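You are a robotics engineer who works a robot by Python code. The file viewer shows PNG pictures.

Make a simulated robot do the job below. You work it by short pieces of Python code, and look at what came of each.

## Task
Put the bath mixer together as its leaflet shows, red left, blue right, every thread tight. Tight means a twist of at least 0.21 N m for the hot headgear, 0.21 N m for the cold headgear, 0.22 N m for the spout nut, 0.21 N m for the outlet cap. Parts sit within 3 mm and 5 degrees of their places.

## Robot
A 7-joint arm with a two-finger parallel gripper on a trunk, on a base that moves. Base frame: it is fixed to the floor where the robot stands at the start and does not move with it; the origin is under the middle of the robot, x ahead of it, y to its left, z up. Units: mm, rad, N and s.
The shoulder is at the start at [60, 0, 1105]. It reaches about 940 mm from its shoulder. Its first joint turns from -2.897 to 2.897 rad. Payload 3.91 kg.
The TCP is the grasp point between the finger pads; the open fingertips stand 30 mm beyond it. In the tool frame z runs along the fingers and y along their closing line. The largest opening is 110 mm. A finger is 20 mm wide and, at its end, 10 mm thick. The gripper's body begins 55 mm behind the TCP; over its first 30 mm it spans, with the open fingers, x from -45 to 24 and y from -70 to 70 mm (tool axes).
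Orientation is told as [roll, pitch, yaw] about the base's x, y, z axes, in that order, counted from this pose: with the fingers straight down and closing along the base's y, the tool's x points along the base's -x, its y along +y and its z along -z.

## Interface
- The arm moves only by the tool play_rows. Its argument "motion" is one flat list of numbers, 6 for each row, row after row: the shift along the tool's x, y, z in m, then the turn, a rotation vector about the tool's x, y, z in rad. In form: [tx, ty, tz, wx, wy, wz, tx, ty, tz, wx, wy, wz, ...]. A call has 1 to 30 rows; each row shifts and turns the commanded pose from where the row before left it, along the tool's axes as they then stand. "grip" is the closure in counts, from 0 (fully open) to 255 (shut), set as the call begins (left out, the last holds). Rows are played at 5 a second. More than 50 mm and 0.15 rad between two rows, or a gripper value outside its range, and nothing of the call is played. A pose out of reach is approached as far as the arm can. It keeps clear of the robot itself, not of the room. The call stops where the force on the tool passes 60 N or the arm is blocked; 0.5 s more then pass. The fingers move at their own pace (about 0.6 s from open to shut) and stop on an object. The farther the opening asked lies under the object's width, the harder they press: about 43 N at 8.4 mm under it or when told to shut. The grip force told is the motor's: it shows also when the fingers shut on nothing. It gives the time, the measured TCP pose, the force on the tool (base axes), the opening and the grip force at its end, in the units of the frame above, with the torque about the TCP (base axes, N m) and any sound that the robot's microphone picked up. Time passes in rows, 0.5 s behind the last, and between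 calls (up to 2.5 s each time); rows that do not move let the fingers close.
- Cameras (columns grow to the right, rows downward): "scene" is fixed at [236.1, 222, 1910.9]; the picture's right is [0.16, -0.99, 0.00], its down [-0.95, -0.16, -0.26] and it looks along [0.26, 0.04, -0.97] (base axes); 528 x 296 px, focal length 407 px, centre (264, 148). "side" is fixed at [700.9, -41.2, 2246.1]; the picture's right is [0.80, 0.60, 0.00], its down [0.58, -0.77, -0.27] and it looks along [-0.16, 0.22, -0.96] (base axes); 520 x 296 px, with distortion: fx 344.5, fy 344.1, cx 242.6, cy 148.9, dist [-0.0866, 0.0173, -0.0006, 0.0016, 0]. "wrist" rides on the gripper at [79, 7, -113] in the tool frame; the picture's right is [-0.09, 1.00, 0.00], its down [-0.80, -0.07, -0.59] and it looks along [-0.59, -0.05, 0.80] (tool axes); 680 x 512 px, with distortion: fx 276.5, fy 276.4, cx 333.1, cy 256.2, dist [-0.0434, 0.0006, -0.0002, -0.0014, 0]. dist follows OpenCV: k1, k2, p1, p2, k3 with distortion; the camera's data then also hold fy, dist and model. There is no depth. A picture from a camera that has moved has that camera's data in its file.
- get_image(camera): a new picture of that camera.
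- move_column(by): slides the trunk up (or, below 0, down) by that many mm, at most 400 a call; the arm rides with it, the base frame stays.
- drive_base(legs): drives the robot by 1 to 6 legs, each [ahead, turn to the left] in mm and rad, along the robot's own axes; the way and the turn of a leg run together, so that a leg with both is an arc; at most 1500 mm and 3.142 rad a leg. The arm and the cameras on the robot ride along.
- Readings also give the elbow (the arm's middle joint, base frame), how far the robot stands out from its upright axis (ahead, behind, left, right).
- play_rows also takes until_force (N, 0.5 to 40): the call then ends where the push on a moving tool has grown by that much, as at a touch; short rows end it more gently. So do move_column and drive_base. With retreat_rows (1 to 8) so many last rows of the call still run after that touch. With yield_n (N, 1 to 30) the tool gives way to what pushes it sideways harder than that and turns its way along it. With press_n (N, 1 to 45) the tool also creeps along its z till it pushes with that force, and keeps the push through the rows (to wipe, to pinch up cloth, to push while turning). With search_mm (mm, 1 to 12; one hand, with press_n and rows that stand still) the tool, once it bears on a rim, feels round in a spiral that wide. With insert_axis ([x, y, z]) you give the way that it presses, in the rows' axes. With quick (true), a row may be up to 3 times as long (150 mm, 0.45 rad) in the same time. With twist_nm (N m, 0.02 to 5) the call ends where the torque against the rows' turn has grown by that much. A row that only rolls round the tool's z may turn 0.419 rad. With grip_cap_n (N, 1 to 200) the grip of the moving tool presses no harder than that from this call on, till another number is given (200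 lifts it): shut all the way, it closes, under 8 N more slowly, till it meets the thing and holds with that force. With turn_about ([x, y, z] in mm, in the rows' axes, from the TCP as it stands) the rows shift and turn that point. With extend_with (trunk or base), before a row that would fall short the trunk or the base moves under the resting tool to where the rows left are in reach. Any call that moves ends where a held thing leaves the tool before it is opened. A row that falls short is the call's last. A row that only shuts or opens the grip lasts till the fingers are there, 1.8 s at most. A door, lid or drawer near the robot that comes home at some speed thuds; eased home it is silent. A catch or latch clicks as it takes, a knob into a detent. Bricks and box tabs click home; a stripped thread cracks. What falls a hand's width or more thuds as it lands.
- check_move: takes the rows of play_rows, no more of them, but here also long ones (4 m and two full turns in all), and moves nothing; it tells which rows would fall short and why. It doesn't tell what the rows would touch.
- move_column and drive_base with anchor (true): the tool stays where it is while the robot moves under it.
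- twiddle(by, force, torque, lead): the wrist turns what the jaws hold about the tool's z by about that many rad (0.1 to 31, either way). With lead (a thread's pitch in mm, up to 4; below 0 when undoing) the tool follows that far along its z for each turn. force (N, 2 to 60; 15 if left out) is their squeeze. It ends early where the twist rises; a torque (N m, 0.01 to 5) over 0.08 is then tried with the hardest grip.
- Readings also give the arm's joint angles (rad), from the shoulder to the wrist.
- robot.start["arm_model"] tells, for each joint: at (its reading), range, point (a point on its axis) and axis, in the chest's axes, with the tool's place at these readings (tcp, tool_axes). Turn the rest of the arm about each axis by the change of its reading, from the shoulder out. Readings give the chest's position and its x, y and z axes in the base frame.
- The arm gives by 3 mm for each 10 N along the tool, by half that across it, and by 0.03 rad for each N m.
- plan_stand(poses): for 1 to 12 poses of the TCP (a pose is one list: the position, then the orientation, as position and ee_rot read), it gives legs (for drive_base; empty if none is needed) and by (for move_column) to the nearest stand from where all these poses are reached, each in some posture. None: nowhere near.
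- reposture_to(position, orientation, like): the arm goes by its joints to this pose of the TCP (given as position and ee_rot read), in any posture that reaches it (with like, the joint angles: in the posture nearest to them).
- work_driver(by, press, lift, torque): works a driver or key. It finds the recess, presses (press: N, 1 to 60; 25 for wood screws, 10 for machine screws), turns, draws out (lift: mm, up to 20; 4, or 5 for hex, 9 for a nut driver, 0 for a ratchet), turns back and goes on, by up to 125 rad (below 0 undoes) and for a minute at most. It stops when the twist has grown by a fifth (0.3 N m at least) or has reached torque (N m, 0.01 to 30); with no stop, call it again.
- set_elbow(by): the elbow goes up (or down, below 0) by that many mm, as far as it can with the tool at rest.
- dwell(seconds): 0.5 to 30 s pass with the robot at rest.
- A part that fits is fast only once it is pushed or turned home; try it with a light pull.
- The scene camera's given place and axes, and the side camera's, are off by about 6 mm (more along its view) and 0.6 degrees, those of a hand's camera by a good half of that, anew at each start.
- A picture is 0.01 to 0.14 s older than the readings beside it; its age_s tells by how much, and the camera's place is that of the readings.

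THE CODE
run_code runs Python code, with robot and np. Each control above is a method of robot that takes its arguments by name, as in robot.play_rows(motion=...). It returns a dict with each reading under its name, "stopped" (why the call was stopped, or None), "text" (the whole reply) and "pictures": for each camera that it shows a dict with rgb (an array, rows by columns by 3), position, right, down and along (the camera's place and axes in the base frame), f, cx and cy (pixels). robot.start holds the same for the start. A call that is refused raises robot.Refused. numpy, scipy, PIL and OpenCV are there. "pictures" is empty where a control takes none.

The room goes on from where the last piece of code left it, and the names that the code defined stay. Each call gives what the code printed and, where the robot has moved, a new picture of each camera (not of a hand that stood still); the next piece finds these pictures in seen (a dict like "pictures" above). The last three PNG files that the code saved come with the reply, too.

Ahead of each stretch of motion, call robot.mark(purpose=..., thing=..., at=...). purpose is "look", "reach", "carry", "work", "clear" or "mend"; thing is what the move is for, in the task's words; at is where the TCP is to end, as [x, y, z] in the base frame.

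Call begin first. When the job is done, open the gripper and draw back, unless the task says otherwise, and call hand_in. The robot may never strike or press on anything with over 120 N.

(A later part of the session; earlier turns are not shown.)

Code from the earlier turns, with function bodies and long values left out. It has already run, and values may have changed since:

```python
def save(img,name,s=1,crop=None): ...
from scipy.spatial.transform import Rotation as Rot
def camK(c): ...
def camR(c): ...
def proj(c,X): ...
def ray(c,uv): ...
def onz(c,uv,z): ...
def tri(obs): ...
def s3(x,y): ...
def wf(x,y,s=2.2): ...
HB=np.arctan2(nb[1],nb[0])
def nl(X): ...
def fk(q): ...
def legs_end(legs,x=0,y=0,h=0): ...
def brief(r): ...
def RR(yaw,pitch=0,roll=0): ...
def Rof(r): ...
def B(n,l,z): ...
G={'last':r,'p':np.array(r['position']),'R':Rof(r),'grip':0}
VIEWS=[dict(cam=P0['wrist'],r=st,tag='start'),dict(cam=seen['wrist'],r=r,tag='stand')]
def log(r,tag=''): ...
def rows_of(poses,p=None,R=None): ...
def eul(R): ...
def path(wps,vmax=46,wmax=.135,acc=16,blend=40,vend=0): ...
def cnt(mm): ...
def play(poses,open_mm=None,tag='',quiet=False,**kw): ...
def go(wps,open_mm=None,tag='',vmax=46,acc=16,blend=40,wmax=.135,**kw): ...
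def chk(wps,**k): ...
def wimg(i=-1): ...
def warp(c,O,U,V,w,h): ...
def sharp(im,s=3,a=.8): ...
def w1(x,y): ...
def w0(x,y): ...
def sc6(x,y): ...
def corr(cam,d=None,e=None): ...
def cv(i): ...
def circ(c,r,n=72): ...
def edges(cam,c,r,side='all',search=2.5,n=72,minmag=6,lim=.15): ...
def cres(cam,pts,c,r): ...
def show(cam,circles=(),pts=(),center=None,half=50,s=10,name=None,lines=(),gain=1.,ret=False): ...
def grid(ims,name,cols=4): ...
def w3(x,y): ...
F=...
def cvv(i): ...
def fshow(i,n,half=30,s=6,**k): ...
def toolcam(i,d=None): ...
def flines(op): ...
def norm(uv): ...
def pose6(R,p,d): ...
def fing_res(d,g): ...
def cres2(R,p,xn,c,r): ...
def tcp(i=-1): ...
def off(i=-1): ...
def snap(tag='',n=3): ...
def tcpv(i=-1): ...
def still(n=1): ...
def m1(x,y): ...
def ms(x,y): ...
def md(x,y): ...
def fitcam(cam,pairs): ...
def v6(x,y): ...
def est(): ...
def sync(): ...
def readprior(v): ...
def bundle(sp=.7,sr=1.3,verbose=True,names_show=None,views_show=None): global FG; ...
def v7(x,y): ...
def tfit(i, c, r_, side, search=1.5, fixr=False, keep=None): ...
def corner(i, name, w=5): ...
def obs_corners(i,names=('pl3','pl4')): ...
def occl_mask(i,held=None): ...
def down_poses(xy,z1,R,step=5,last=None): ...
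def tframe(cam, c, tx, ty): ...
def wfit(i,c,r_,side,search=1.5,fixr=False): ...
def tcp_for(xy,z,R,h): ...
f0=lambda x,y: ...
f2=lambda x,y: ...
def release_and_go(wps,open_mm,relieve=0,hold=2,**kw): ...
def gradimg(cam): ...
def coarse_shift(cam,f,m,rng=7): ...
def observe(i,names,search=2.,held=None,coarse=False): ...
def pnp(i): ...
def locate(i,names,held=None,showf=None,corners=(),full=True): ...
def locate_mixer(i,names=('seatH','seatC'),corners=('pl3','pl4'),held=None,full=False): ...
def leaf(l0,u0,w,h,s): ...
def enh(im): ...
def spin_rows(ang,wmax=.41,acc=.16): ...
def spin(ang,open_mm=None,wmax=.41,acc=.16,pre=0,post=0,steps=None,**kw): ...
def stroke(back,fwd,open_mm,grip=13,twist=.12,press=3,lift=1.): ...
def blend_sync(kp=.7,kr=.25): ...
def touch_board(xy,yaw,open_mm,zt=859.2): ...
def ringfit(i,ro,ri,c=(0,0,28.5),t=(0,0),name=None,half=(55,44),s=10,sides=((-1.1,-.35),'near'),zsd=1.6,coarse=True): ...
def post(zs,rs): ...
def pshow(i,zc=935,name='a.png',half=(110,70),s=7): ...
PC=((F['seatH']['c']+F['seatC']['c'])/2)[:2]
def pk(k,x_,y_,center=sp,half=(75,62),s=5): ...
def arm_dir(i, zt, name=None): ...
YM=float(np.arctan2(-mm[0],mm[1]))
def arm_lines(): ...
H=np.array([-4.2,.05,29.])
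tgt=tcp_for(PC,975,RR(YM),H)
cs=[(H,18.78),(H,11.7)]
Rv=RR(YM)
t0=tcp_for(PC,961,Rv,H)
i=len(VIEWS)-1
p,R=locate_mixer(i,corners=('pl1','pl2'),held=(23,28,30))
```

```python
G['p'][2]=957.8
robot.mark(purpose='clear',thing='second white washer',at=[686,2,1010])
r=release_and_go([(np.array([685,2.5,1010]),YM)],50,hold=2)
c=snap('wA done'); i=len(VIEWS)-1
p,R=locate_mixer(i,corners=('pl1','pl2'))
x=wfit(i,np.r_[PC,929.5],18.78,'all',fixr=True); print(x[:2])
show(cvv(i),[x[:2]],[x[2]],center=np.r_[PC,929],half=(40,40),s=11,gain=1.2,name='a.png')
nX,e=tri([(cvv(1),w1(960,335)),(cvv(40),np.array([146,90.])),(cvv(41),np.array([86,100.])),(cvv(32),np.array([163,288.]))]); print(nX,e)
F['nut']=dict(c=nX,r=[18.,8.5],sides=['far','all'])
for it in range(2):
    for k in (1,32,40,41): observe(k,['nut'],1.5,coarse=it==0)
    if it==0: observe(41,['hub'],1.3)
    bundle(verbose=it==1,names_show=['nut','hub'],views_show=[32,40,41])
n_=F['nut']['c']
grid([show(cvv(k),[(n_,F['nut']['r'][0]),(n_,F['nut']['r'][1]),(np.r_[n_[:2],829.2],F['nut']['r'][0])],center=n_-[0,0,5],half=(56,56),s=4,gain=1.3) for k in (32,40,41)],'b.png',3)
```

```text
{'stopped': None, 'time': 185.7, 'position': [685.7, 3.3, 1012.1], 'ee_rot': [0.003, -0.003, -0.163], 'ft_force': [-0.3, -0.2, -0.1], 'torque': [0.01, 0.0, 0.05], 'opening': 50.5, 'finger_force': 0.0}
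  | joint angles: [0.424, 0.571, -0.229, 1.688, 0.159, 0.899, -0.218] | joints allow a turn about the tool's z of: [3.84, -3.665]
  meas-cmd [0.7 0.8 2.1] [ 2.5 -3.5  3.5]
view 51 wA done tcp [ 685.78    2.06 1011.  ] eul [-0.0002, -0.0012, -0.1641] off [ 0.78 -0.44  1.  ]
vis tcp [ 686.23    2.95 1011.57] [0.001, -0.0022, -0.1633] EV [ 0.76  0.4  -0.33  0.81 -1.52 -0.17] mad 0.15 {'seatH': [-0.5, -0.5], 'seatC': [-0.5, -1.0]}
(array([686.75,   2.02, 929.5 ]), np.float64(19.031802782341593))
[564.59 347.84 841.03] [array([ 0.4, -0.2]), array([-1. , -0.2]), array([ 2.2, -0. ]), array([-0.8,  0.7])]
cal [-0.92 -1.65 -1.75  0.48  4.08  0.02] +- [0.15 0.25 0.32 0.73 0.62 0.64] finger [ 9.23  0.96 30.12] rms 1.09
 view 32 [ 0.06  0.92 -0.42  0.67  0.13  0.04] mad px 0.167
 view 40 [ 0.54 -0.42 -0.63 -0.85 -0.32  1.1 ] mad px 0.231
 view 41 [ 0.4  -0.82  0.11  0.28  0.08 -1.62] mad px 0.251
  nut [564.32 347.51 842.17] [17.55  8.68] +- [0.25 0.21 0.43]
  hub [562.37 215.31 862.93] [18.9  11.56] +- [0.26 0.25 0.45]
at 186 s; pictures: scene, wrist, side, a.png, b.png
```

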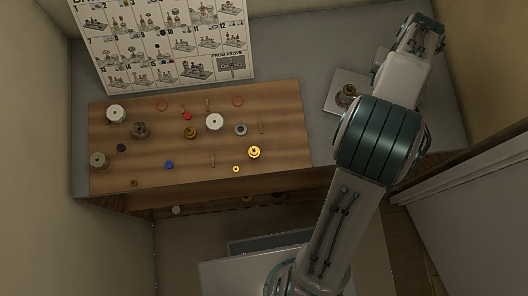

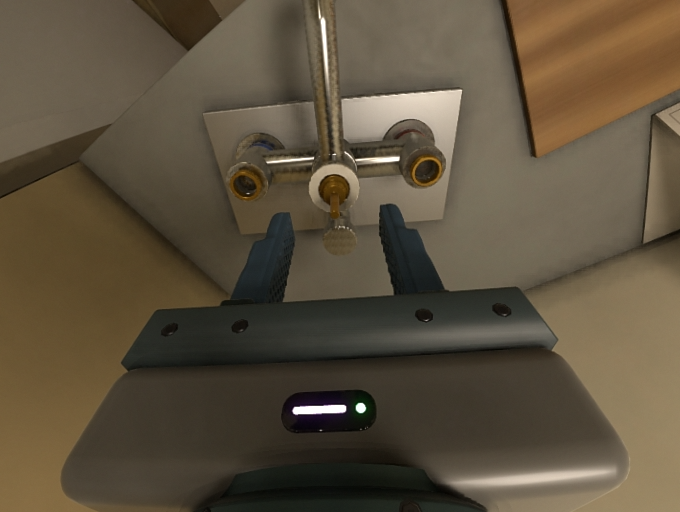

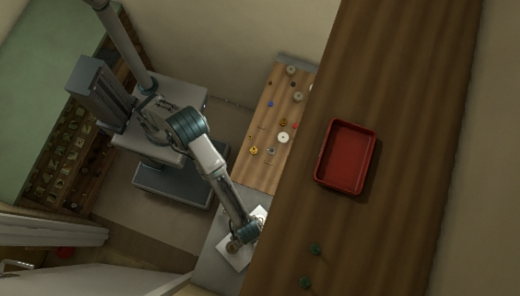

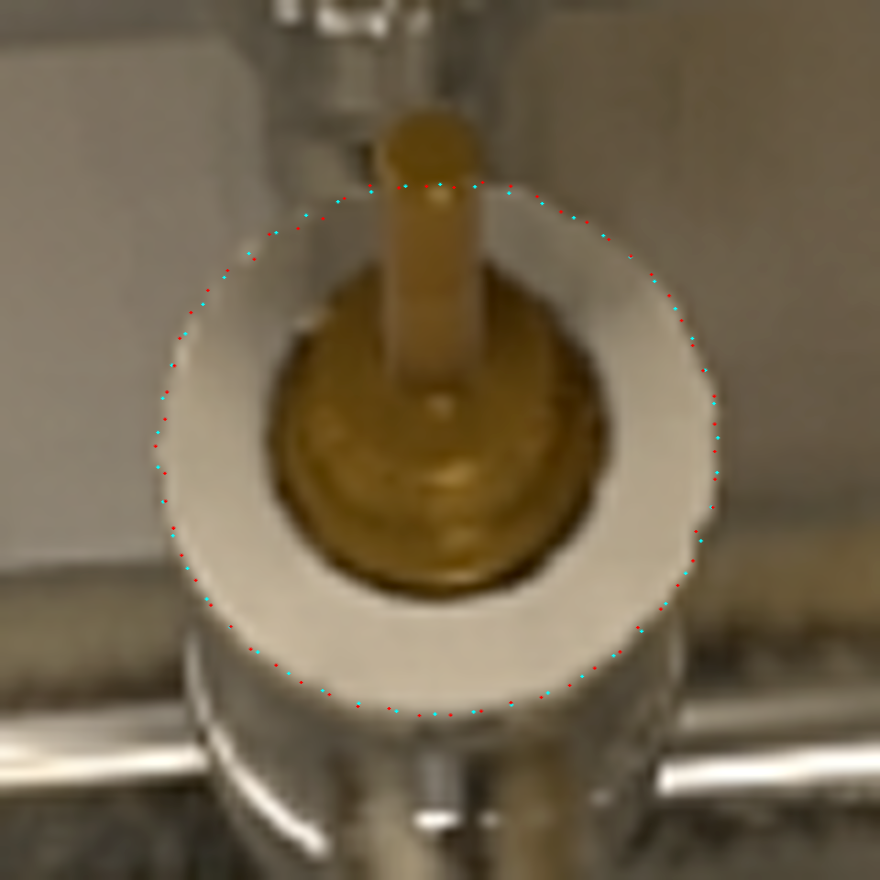

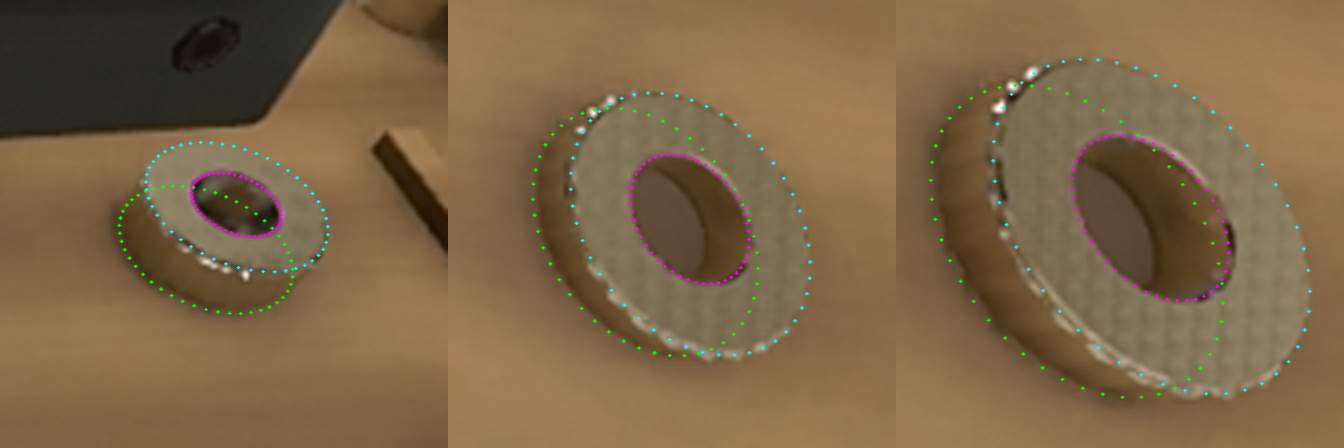

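```python
PC=((F['seatH']['c']+F['seatC']['c'])/2)[:2]; print(PC)
blend_sync(.6,.3); YN=HB+np.pi/2
robot.mark(purpose='reach',thing='spout nut',at=[n_[0],n_[1],863])
wp=[(np.array([655,90,1010.]),None),(np.r_[n_[:2],965],YN-.12),(np.r_[n_[:2],895],YN)]
chk(wp,blend=45,wmax=.145)
r=go(wp,blend=45,wmax=.145)
c=snap('nut hover'); i=len(VIEWS)-1
F['ringB']=dict(c=onz(cvv(22),[108,191],830.3),r=[17.1,13.],sides=['far','near'])
for k in (21,22,1): observe(k,['ringB'],1.5,coarse=True)
p,R=locate(i,['nut','ringB','red'],showf=['nut','ringB'])
fshow(i,'nut',44,10,gain=1.2,name='b.png');
```

```text
[687.29   2.19]
every row is in reach
{'stopped': None, 'time': 189.9, 'position': [563.6, 347.5, 895.4], 'ee_rot': [0.002, 0.004, 1.869], 'ft_force': [-0.4, -0.9, 0.5], 'torque': [0.01, -0.01, 0.04], 'opening': 50.5, 'finger_force': 0.1}
  | joint angles: [0.045, 0.63, 0.251, 2.051, -0.316, 0.497, -1.096] | joints allow a turn about the tool's z of: [5.411, -2.618]
  meas-cmd [-0.72 -0.01  0.4 ] [-4.4  0.7  0.8]
view 52 nut hover tcp [563.47 348.38 893.71] eul [0.001, 0.0023, 1.869] off [-0.85  0.86 -1.29]
vis tcp [563.41 347.44 894.61] [0.0013, 0.0031, 1.8689] EV [ 0.22 -0.09 -1.26 -0.75 -0.21 -0.24] mad 0.2 {'nut': [-1.0, 0.5], 'ringB': [-1.5, 2.0], 'red': [0.0, 0.0]}
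  nut [564.49 347.58 841.89] [17.56  8.65] +- [0.22 0.19 0.39] in tool [ 0.02 -1.14 52.72]
  ringB [647.62 371.6  831.11] [17.15 12.81] +- [0.26 0.21 0.41] in tool [  1.44 -87.68  63.38]
at 190 s; pictures: scene, wrist, side, b.png
```

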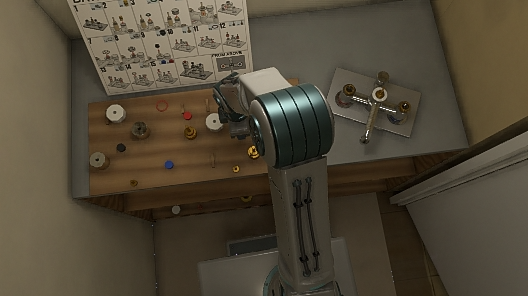

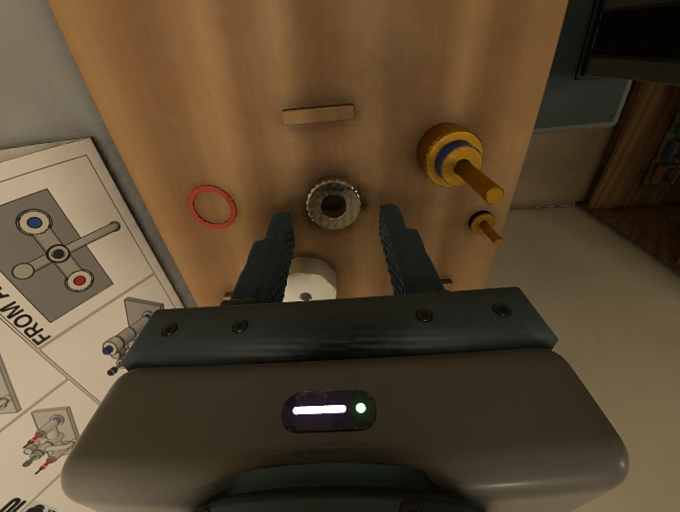

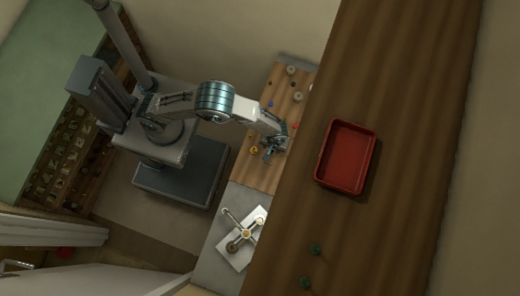

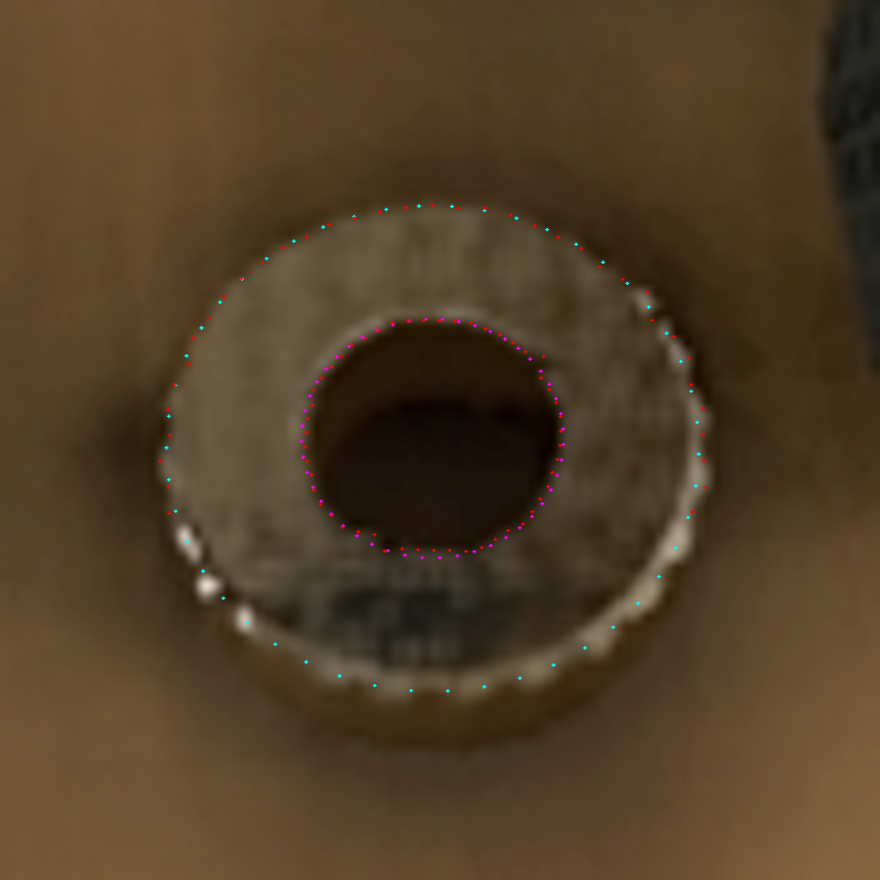

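```python
blend_sync(.6,.4); n_=F['nut']['c']
r=go([(np.r_[n_[:2],863.2],YN)],open_mm=45,acc=12)
r=play(still(1),open_mm=0,grip_cap_n=20)
c=snap('nut shut'); i=len(VIEWS)-1
p,R=locate(i,['ringB'],full=False)
zt=p[2]-n_[2]; print(zt)
x=ringfit(i,17.55,8.65,c=(0,0,zt),sides=((-1.1,-.3),'all'),zsd=.3,name='b.png',half=(50,50),s=9)
```

```text
{'stopped': None, 'time': 191.1, 'position': [567.0, 348.1, 862.9], 'ee_rot': [0.003, 0.003, 1.861], 'ft_force': [0.6, -1.1, 0.5], 'torque': [-0.01, 0.0, 0.0], 'opening': 46.6, 'finger_force': 0.0}
  | joint angles: [0.016, 0.705, 0.216, 2.037, -0.34, 0.438, -1.066] | joints allow a turn about the tool's z of: [5.411, -2.618]
  meas-cmd [ 2.51  0.52 -0.3 ] [-3.7  2.  -7.2]
{'stopped': None, 'time': 192.4, 'position': [567.3, 347.8, 862.8], 'ee_rot': [0.002, 0.004, 1.868], 'ft_force': [-0.1, -0.7, 0.0], 'torque': [0.02, 0.03, 0.0], 'opening': 34.4, 'finger_force': 21.2}
  | mean force: [-0.18, 0.08, 0.1] | joint angles: [0.017, 0.705, 0.216, 2.035, -0.344, 0.438, -1.072] | joints allow a turn about the tool's z of: [5.411, -2.618]
  meas-cmd [ 2.81  0.22 -0.4 ] [-4.4  0.7 -0.2]
view 53 nut shut tcp [564.38 349.8  862.93] eul [0.0043, 0.003, 1.8683] off [-0.1   2.23 -0.27]
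vis tcp [565.94 348.97 863.04] [0.0033, 0.0034, 1.868] EV [-1.22 -0.8  -0.77 -0.3   0.98  0.37] mad 0.13 {'ringB': [1.5, -0.5]}
  ringB [647.62 371.6  831.11] [17.15 12.81] +- [0.26 0.21 0.41] in tool [  2.17 -84.83  31.66]
21.15409658879514
ring c [-0.88  0.2  22.57] tilt deg [-0.49  0.26] r [17.55  8.56]
at 192 s; pictures: scene, wrist, side, b.png
```

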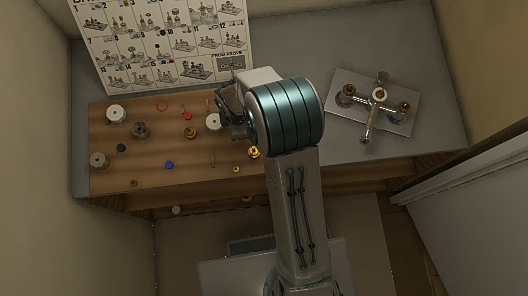

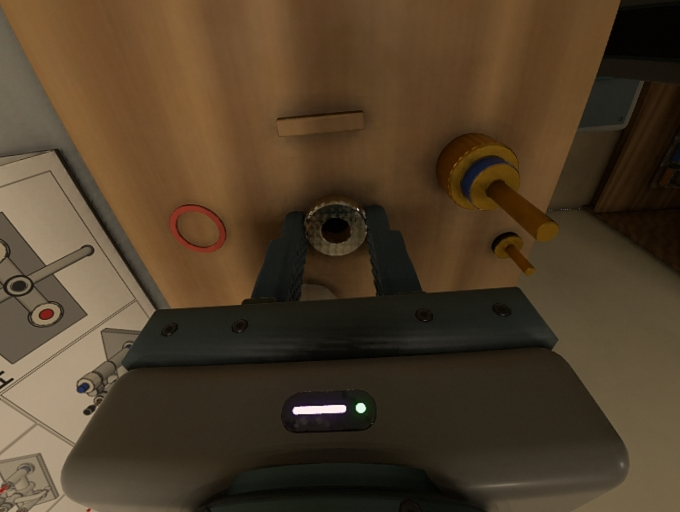

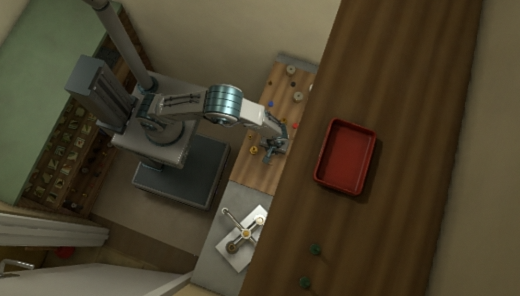

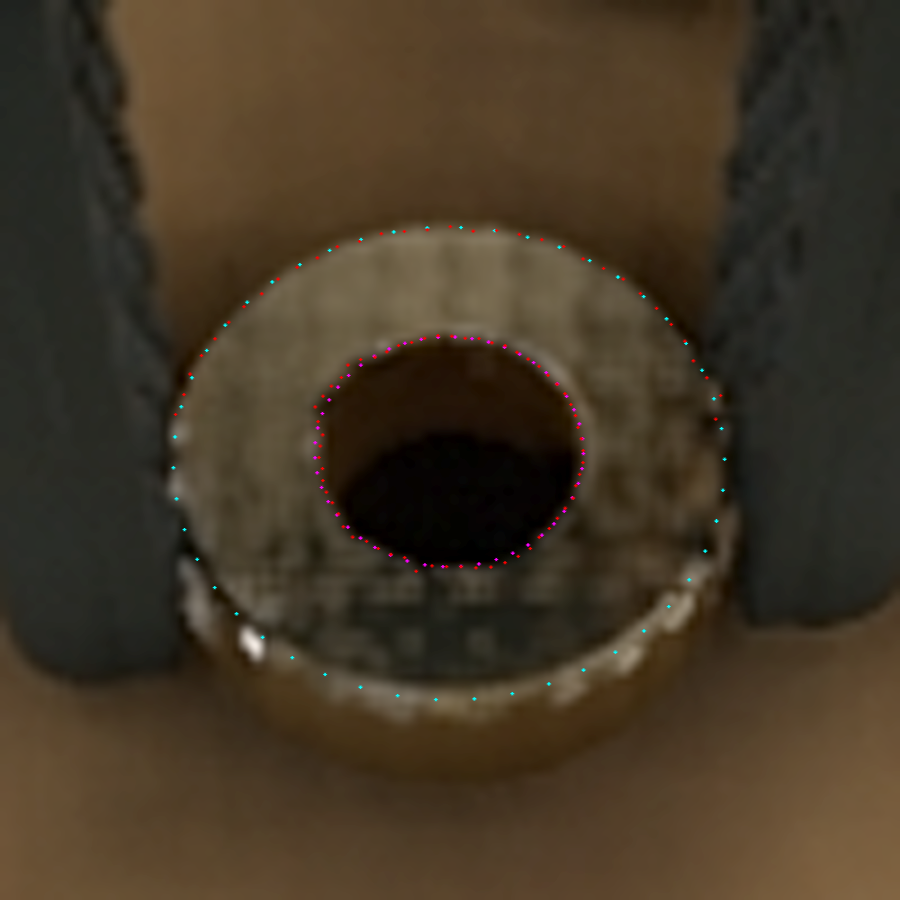

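```python
b=tfit(i,[-.4,.2,33.8],8.6,(-1.1,-.7),2.,fixr=True); print(b[:2])
H=np.array([-.4,.15,33.8]); blend_sync(.5,.3); YT=2.7
robot.mark(purpose='carry',thing='spout nut onto the centre post',at=[687.3,2.2,972])
tgt=tcp_for(PC,981,RR(YT),H)
wp=[(G['p']+[0,0,100],YN+.05),(np.array([650,105,1020.]),None),(np.r_[tgt[:2],1021],YT),(tgt,YT)]
chk(wp,blend=24)
r=go(wp,blend=24)
c=snap('nut over'); i=len(VIEWS)-1
p,R=locate_mixer(i,corners=('pl3','pl4'),held=(19,21,34),full=True)
PC=((F['seatH']['c']+F['seatC']['c'])/2)[:2]
print('nut bottom',p+R@H,'post',PC); pshow(i,half=(130,70),s=6);
```

```text
(array([-0.36, -0.13, 33.8 ]), np.float64(8.599261294650946))
every row is in reach
{'stopped': None, 'time': 195.7, 'position': [686.2, 0.5, 978.6], 'ee_rot': [-0.004, 0.002, 2.699], 'ft_force': [-0.3, -0.1, -0.6], 'torque': [-0.01, 0.04, 0.02], 'opening': 34.4, 'finger_force': 20.6}
  | joint angles: [0.929, 0.658, 0.466, 1.709, -0.365, 0.859, -2.67] | joints allow a turn about the tool's z of: [6.283, -0.873]
  meas-cmd [-1.51 -1.66 -2.4 ] [ 2.8 -3.5 -1. ]
view 54 nut over tcp [685.27   1.24 979.1 ] eul [-0.0058, -0.0007, 2.6957] off [-2.45 -0.92 -1.9 ]
no corner 54 pl3
vis tcp [686.67   1.33 978.88] [-0.0058, 0.0006, 2.6967] EV [-0.85 -0.89 -0.51 -1.3  -0.43  0.83] mad 0.2 {'seatH': [1.5, 1.0], 'seatC': [1.0, 1.0]}
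nut bottom [686.35   1.53 945.08] post [687.13   2.21]
at 196 s; pictures: scene, wrist, side, a.png
```

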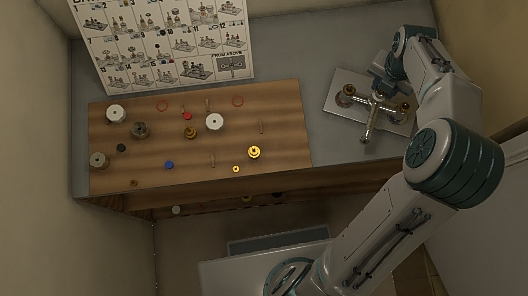

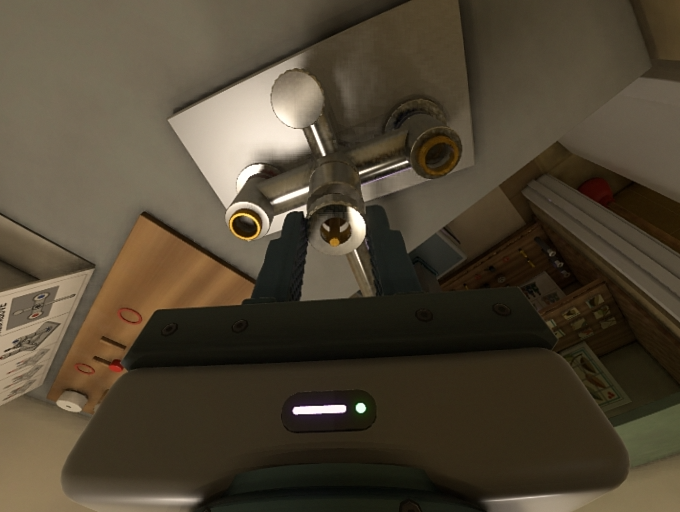

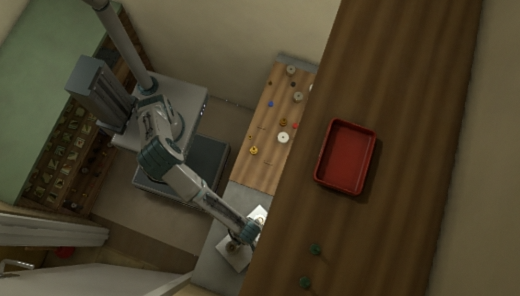

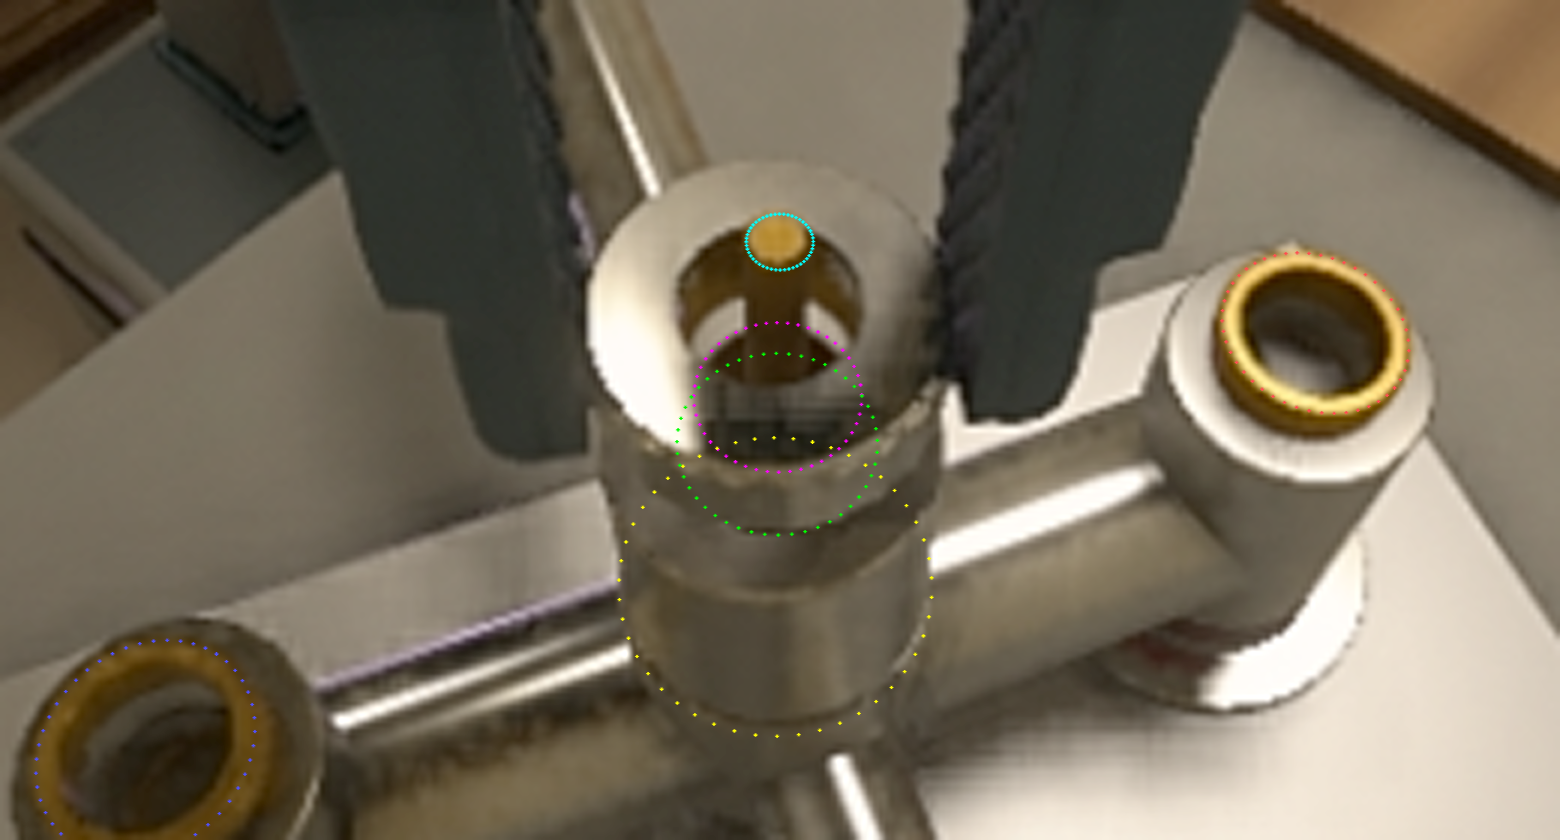

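```python
print('elbow',G['last']['elbow'],nl(G['last']['elbow']), 'out',G['last']['stands out'])
blend_sync(.7,.5); Rv=RR(YT); t0=tcp_for(PC,0,Rv,H)
r=play([(np.r_[t0[:2],z],Rv) for z in (978.3,976.5,974.5,972.5,970.5,968.5,966.5,964.5)],until_force=4)
c=snap('nut down'); i=len(VIEWS)-1
p,R=locate_mixer(i,corners=('pl4',),held=(19,21,34))
print('nut bottom',p+R@H,'post',PC)
x=ringfit(i,17.55,8.6,c=(-.4,.15,21.8),sides=((-1.1,-.3),'all'),zsd=.1,name='b.png',half=(50,50),s=9,coarse=False)
```

```text
elbow [398.0, 6.9, 1384.4] [ 382.6 -110.  1384.4] out [575.0, 257.0, 258.0, 382.0]
{'stopped': "stopped in row 8: the force on the tool changed by as much as was asked; the commanded pose now lies on the row's line, as far along as the tool got", 'time': 197.9, 'position': [688.3, 1.5, 968.1], 'ee_rot': [-0.004, 0.0, 2.699], 'ft_force': [-0.6, 2.8, 0.3], 'torque': [-0.02, 0.03, -0.01], 'opening': 34.4, 'finger_force': 21.0}
  | joint angles: [0.923, 0.677, 0.459, 1.71, -0.374, 0.841, -2.665] | joints allow a turn about the tool's z of: [6.283, -0.873] | stopped in row 8: the force on the tool changed by as much as was asked; the commanded pose now lies on the row's line, as far along as the tool got
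  meas-cmd [ 0.75 -0.67  3.6 ] [ 3.6 -1.7 -1. ]
view 55 nut down tcp [687.69   2.19 967.29] eul [-0.0056, -0.0007, 2.6975] off [0.14 0.02 2.79]
vis tcp [687.06   2.14 968.01] [-0.005, -0.0007, 2.6974] EV [ 0.31  0.84 -0.26  0.04 -0.37 -0.47] mad 0.19 {'seatH': [-0.5, -1.0], 'seatC': [-1.0, -2.5]}
nut bottom [686.68   2.34 934.21] post [687.13   2.21]
ring c [-0.82  0.04 21.8 ] tilt deg [2.04 0.07] r [17.3   8.97]
at 198 s; pictures: scene, wrist, side, b.png
```

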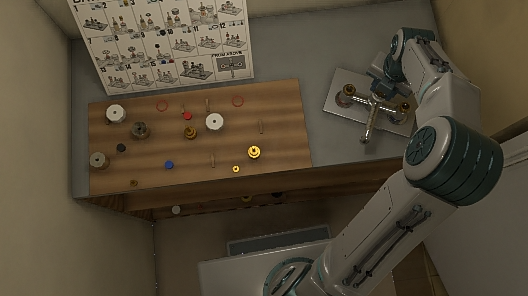

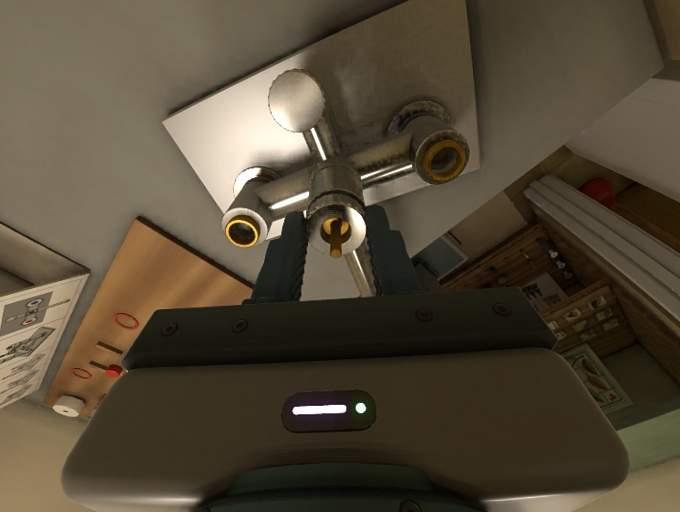

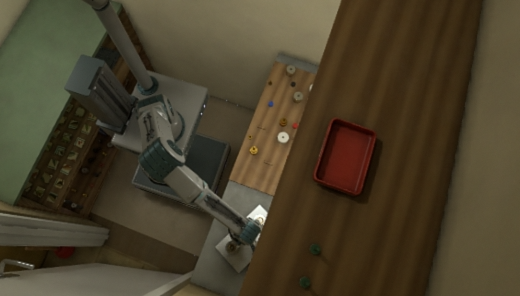

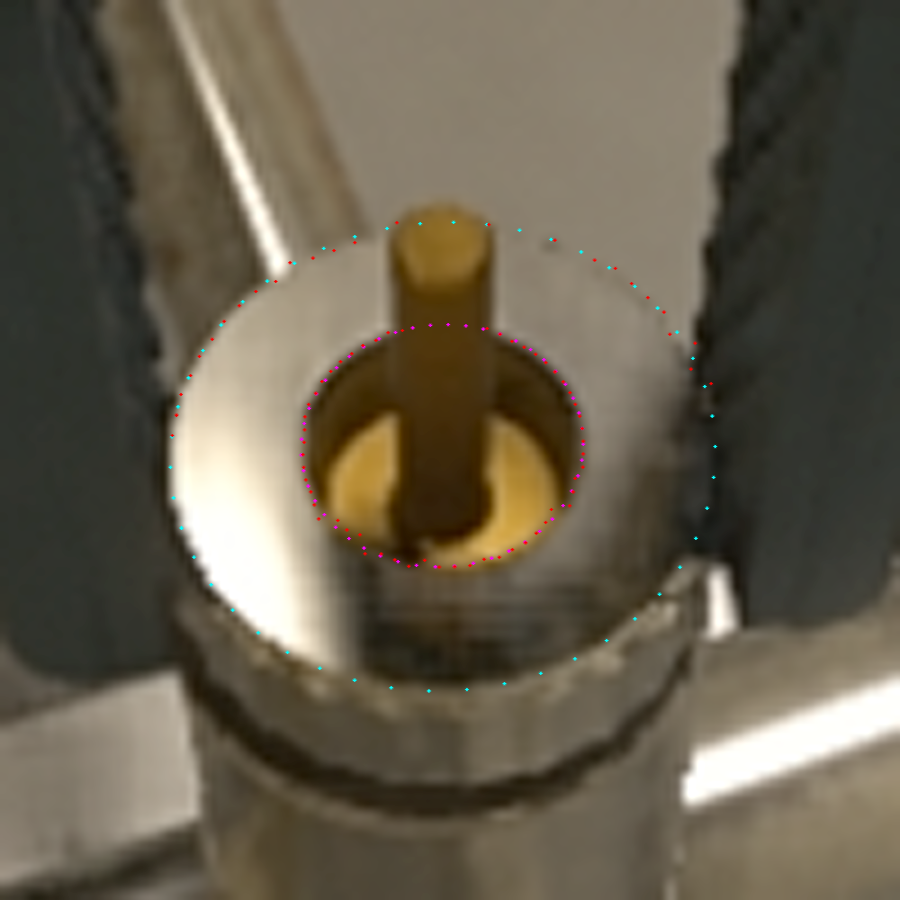

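```python
G['p']=p.copy()
robot.mark(purpose='work',thing='screw the spout nut tight',at=[687.2,2.2,963])
r=spin(5.9,press_n=4,twist_nm=.12,grip_cap_n=14)
c=snap('nut s1'); i=len(VIEWS)-1
p,R=locate_mixer(i,corners=('pl3','pl4'),held=(19,21,34))
x=ringfit(i,17.55,8.6,c=(-.4,.15,21.8),sides=((-1.1,-.3),'all'),zsd=.1,name='b.png',half=(60,60),s=8,coarse=False)
```

```text
{'stopped': None, 'time': 202.0, 'position': [687.0, 2.3, 967.1], 'ee_rot': [-0.002, -0.001, 3.079], 'ft_force': [-1.4, 4.0, 2.0], 'torque': [0.22, 0.07, 0.02], 'opening': 34.6, 'finger_force': 13.1}
  | joint angles: [-0.026, 0.848, -0.916, 1.71, 0.789, 0.998, 2.351] | joints allow a turn about the tool's z of: [0.873, -6.283]
view 56 nut s1 tcp [685.98   2.16 966.6 ] eul [-0.0015, -0.0011, 3.0807] off [-1.08  0.02 -1.41]
vis tcp [686.79   2.01 966.5 ] [-0.003, -0.0018, 3.0818] EV [ 0.1  -0.83 -0.42  0.78  0.52  1.76] mad 0.25 {'seatH': [0.0, 0.5], 'seatC': [0.0, 1.0]}
ring c [-0.61 -0.21 21.8 ] tilt deg [-0.77 -0.76] r [16.81  8.88]
at 202 s; pictures: scene, wrist, side, b.png
```

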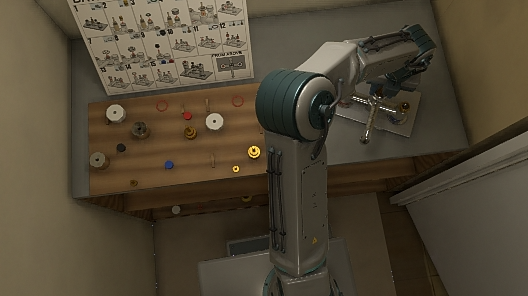

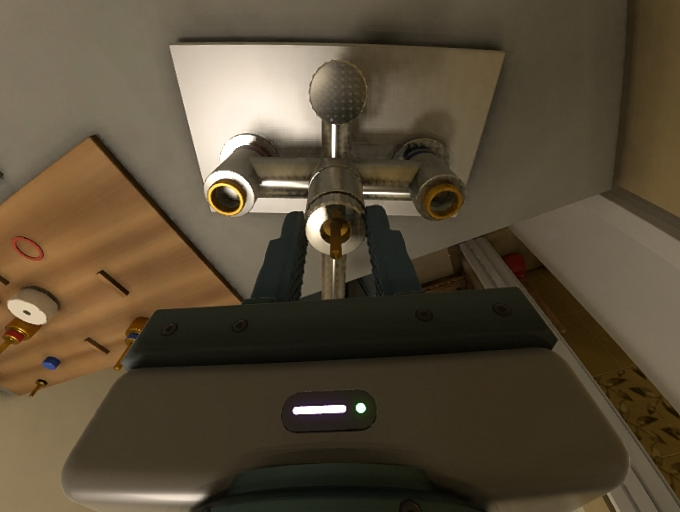

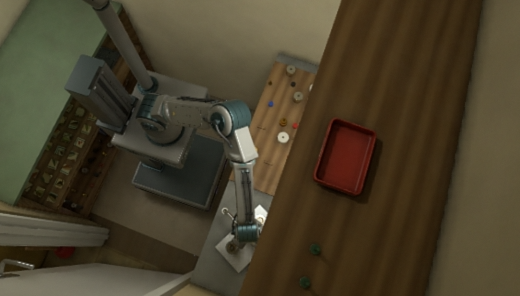

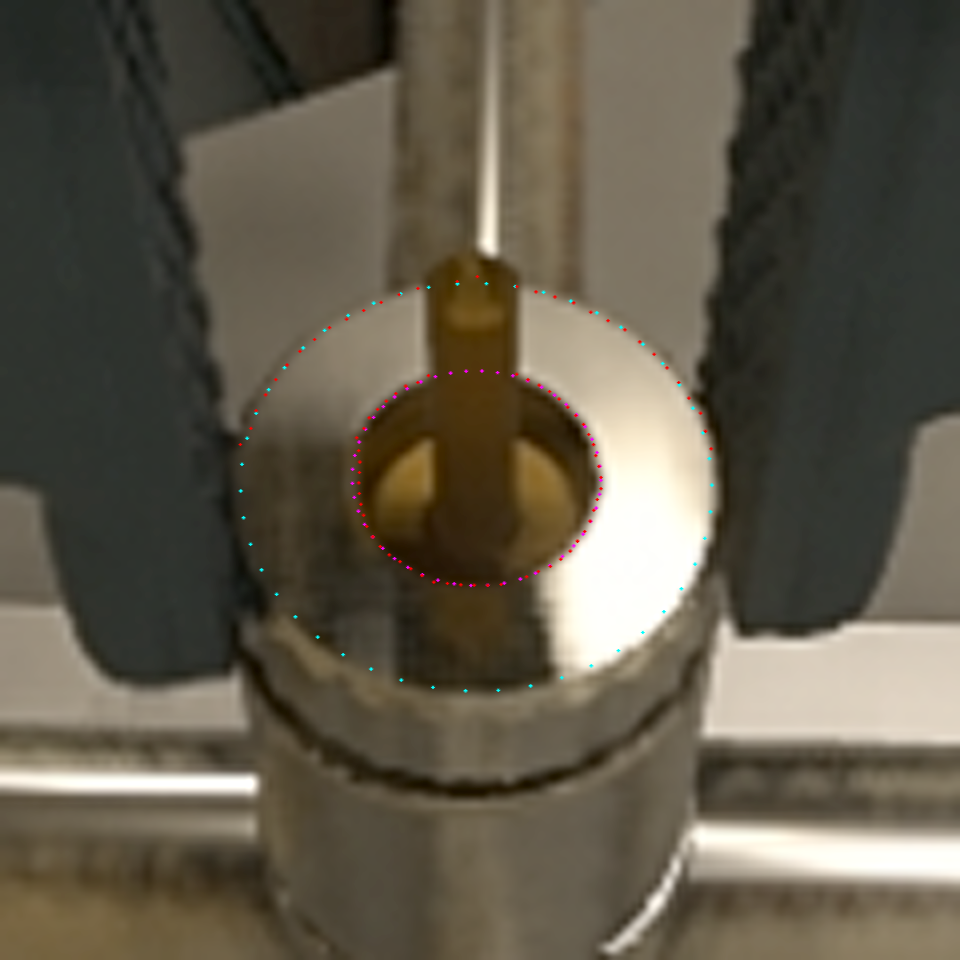

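```python
def stroke(back,fwd,open_mm,grip=13,twist=.12,press=3,lift=1.,gain=.13):
    f=np.array(G['last']['ft_force']); sh=G['R'].T@np.array([gain*f[0],gain*f[1],lift])/1000
    rows=[float(v) for v in sh]+[0,0,0]+[x for w in spin_rows(-back) for x in (0,0,0,0,0,float(w))]
    r=robot.play_rows(motion=rows,grip=cnt(open_mm)); log(r); G['R']=G['R']@Rot.from_rotvec([0,0,-back]).as_matrix()
    if r['stopped']: brief(r); return r
    r=robot.play_rows(motion=[0.]*6,grip=255,grip_cap_n=grip); log(r); print('grip',r['opening'],r['finger_force'],r['ft_force'],r['torque'],r['position'],r['ee_rot'])
    return spin(fwd,press_n=press,twist_nm=twist)
for k in range(2):
    r=stroke(5.9,5.9,44,lift=1.4)
    if r['stopped']: break
c=snap('nut s3'); i=len(VIEWS)-1
p,R=locate_mixer(i,corners=(),held=(19,21,34))
save(wimg(),'a.png',3,(130,190,560,512))
```

```text
grip 34.4 8.6 [1.3, 1.3, 0.7] [-0.01, -0.02, 0.0] [687.8, 1.9, 967.3] [0.001, 0.002, 2.699]
{'stopped': None, 'time': 211.0, 'position': [688.9, 2.5, 964.6], 'ee_rot': [-0.003, 0.006, 3.077], 'ft_force': [-0.3, 2.5, 3.8], 'torque': [0.0, 0.05, 0.04], 'opening': 34.5, 'finger_force': 12.7}
  | joint angles: [-0.009, 0.834, -0.883, 1.714, 0.773, 0.974, 2.363] | joints allow a turn about the tool's z of: [0.873, -6.283]
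grip 33.5 12.0 [0.5, 0.6, 0.5] [0.04, -0.01, 0.03] [687.8, 1.4, 964.9] [0.002, 0.005, 2.702]
{'stopped': None, 'time': 220.2, 'position': [687.7, 1.9, 963.3], 'ee_rot': [-0.002, 0.003, 3.079], 'ft_force': [-0.9, 2.9, 1.1], 'torque': [0.12, 0.07, 0.03], 'opening': 33.5, 'finger_force': 12.4}
  | joint angles: [0.0, 0.829, -0.866, 1.714, 0.756, 0.963, 2.375] | joints allow a turn about the tool's z of: [0.873, -6.283]
view 57 nut s3 tcp [686.15   2.74 961.01] eul [-0.0016, 0.0038, 3.0796] off [-0.91  0.59 -6.99]
vis tcp [687.4    2.   962.18] [-0.0016, 0.0038, 3.0793] EV [ 0.55 -0.39 -1.73 -0.02  0.1  -0.27] mad 0.18 {'seatH': [0.0, 1.0], 'seatC': [-0.5, 0.5]}
at 220 s; pictures: scene, wrist, side, a.png
```

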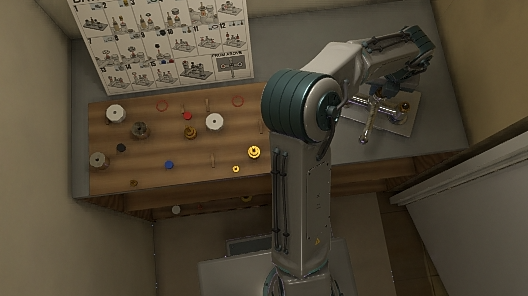

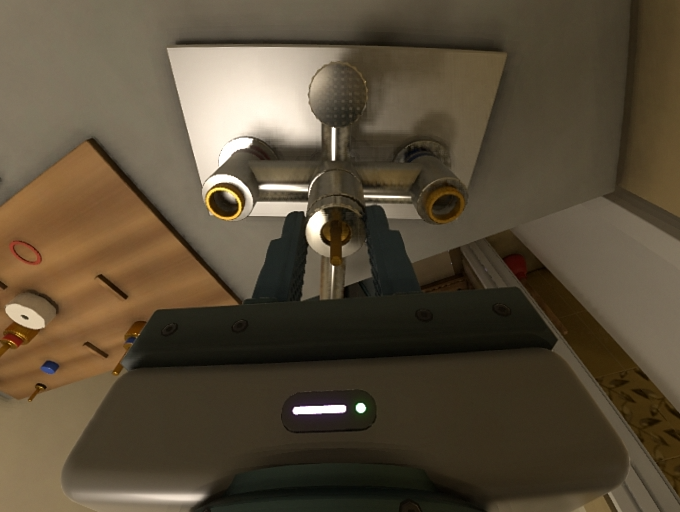

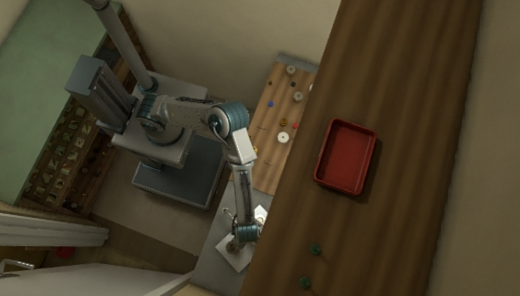

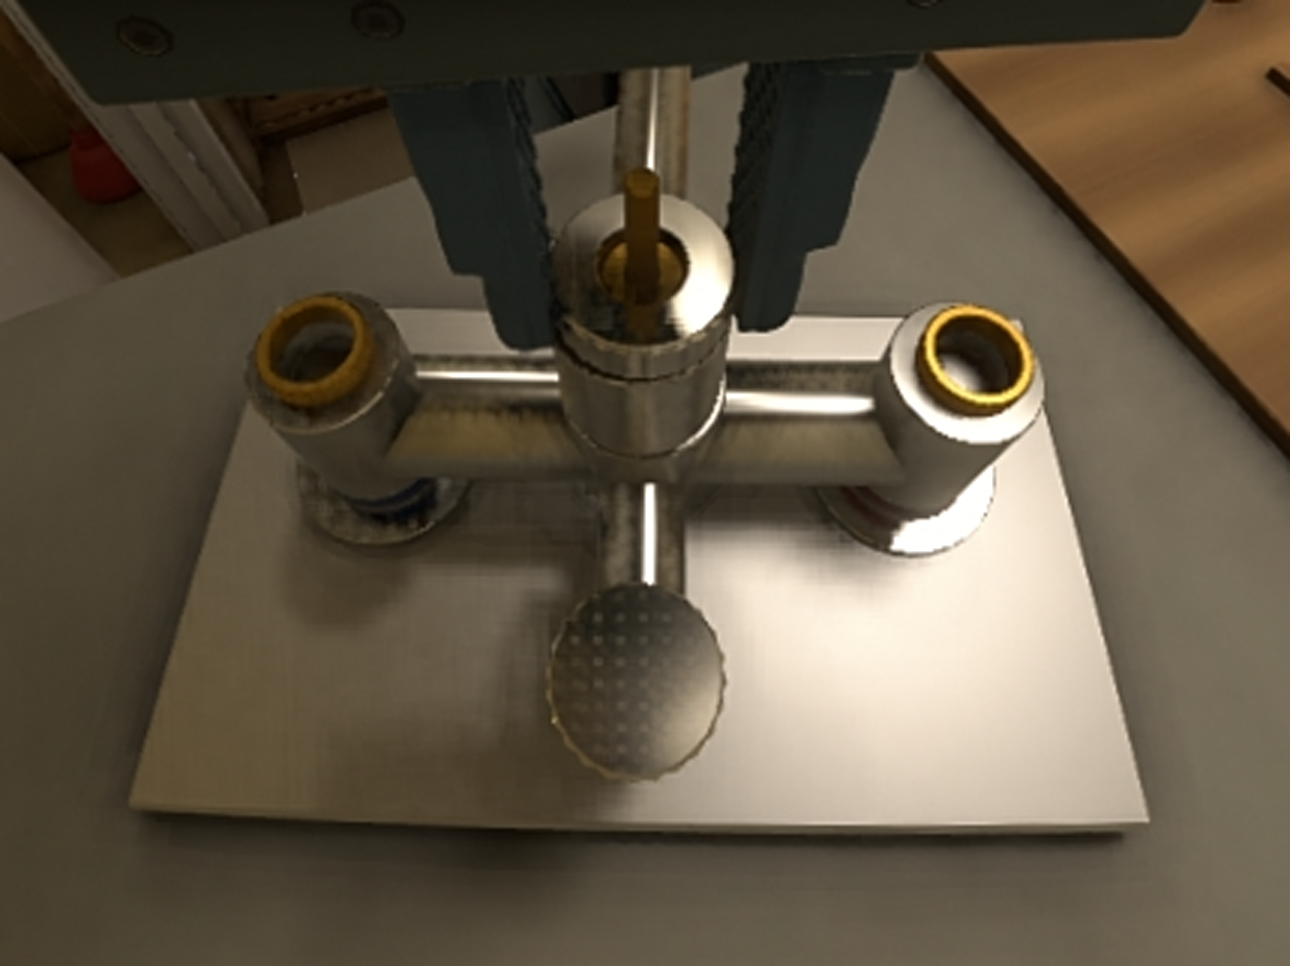

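```python
r=stroke(5.9,5.9,44,lift=2.8)
c=snap('nut s4'); i=len(VIEWS)-1
p,R=locate_mixer(i,corners=(),held=(19,21,34))
save(wimg(),'a.png',3,(130,190,560,512))
```

```text
grip 34.5 11.4 [3.0, 0.3, -0.1] [-0.02, -0.02, -0.02] [687.0, 2.0, 964.6] [0.004, 0.002, 2.699]
{'stopped': None, 'time': 229.2, 'position': [687.5, 2.0, 960.8], 'ee_rot': [0.001, 0.003, 3.08], 'ft_force': [0.5, -0.1, 2.5], 'torque': [0.05, 0.01, 0.06], 'opening': 33.6, 'finger_force': 10.7}
  | joint angles: [0.005, 0.826, -0.857, 1.716, 0.747, 0.958, 2.379] | joints allow a turn about the tool's z of: [0.873, -6.283]
view 58 nut s4 tcp [686.48   2.84 960.13] eul [-0.0016, 0.0023, 3.0795] off [-0.58  0.7  -7.88]
vis tcp [686.9    2.13 961.35] [-0.0006, 0.0022, 3.0797] EV [ 0.51  0.3  -1.29  0.04 -0.87 -0.37] mad 0.24 {'seatH': [0.0, -0.5], 'seatC': [-1.0, -0.5]}
at 229 s; pictures: scene, wrist, side, a.png
```

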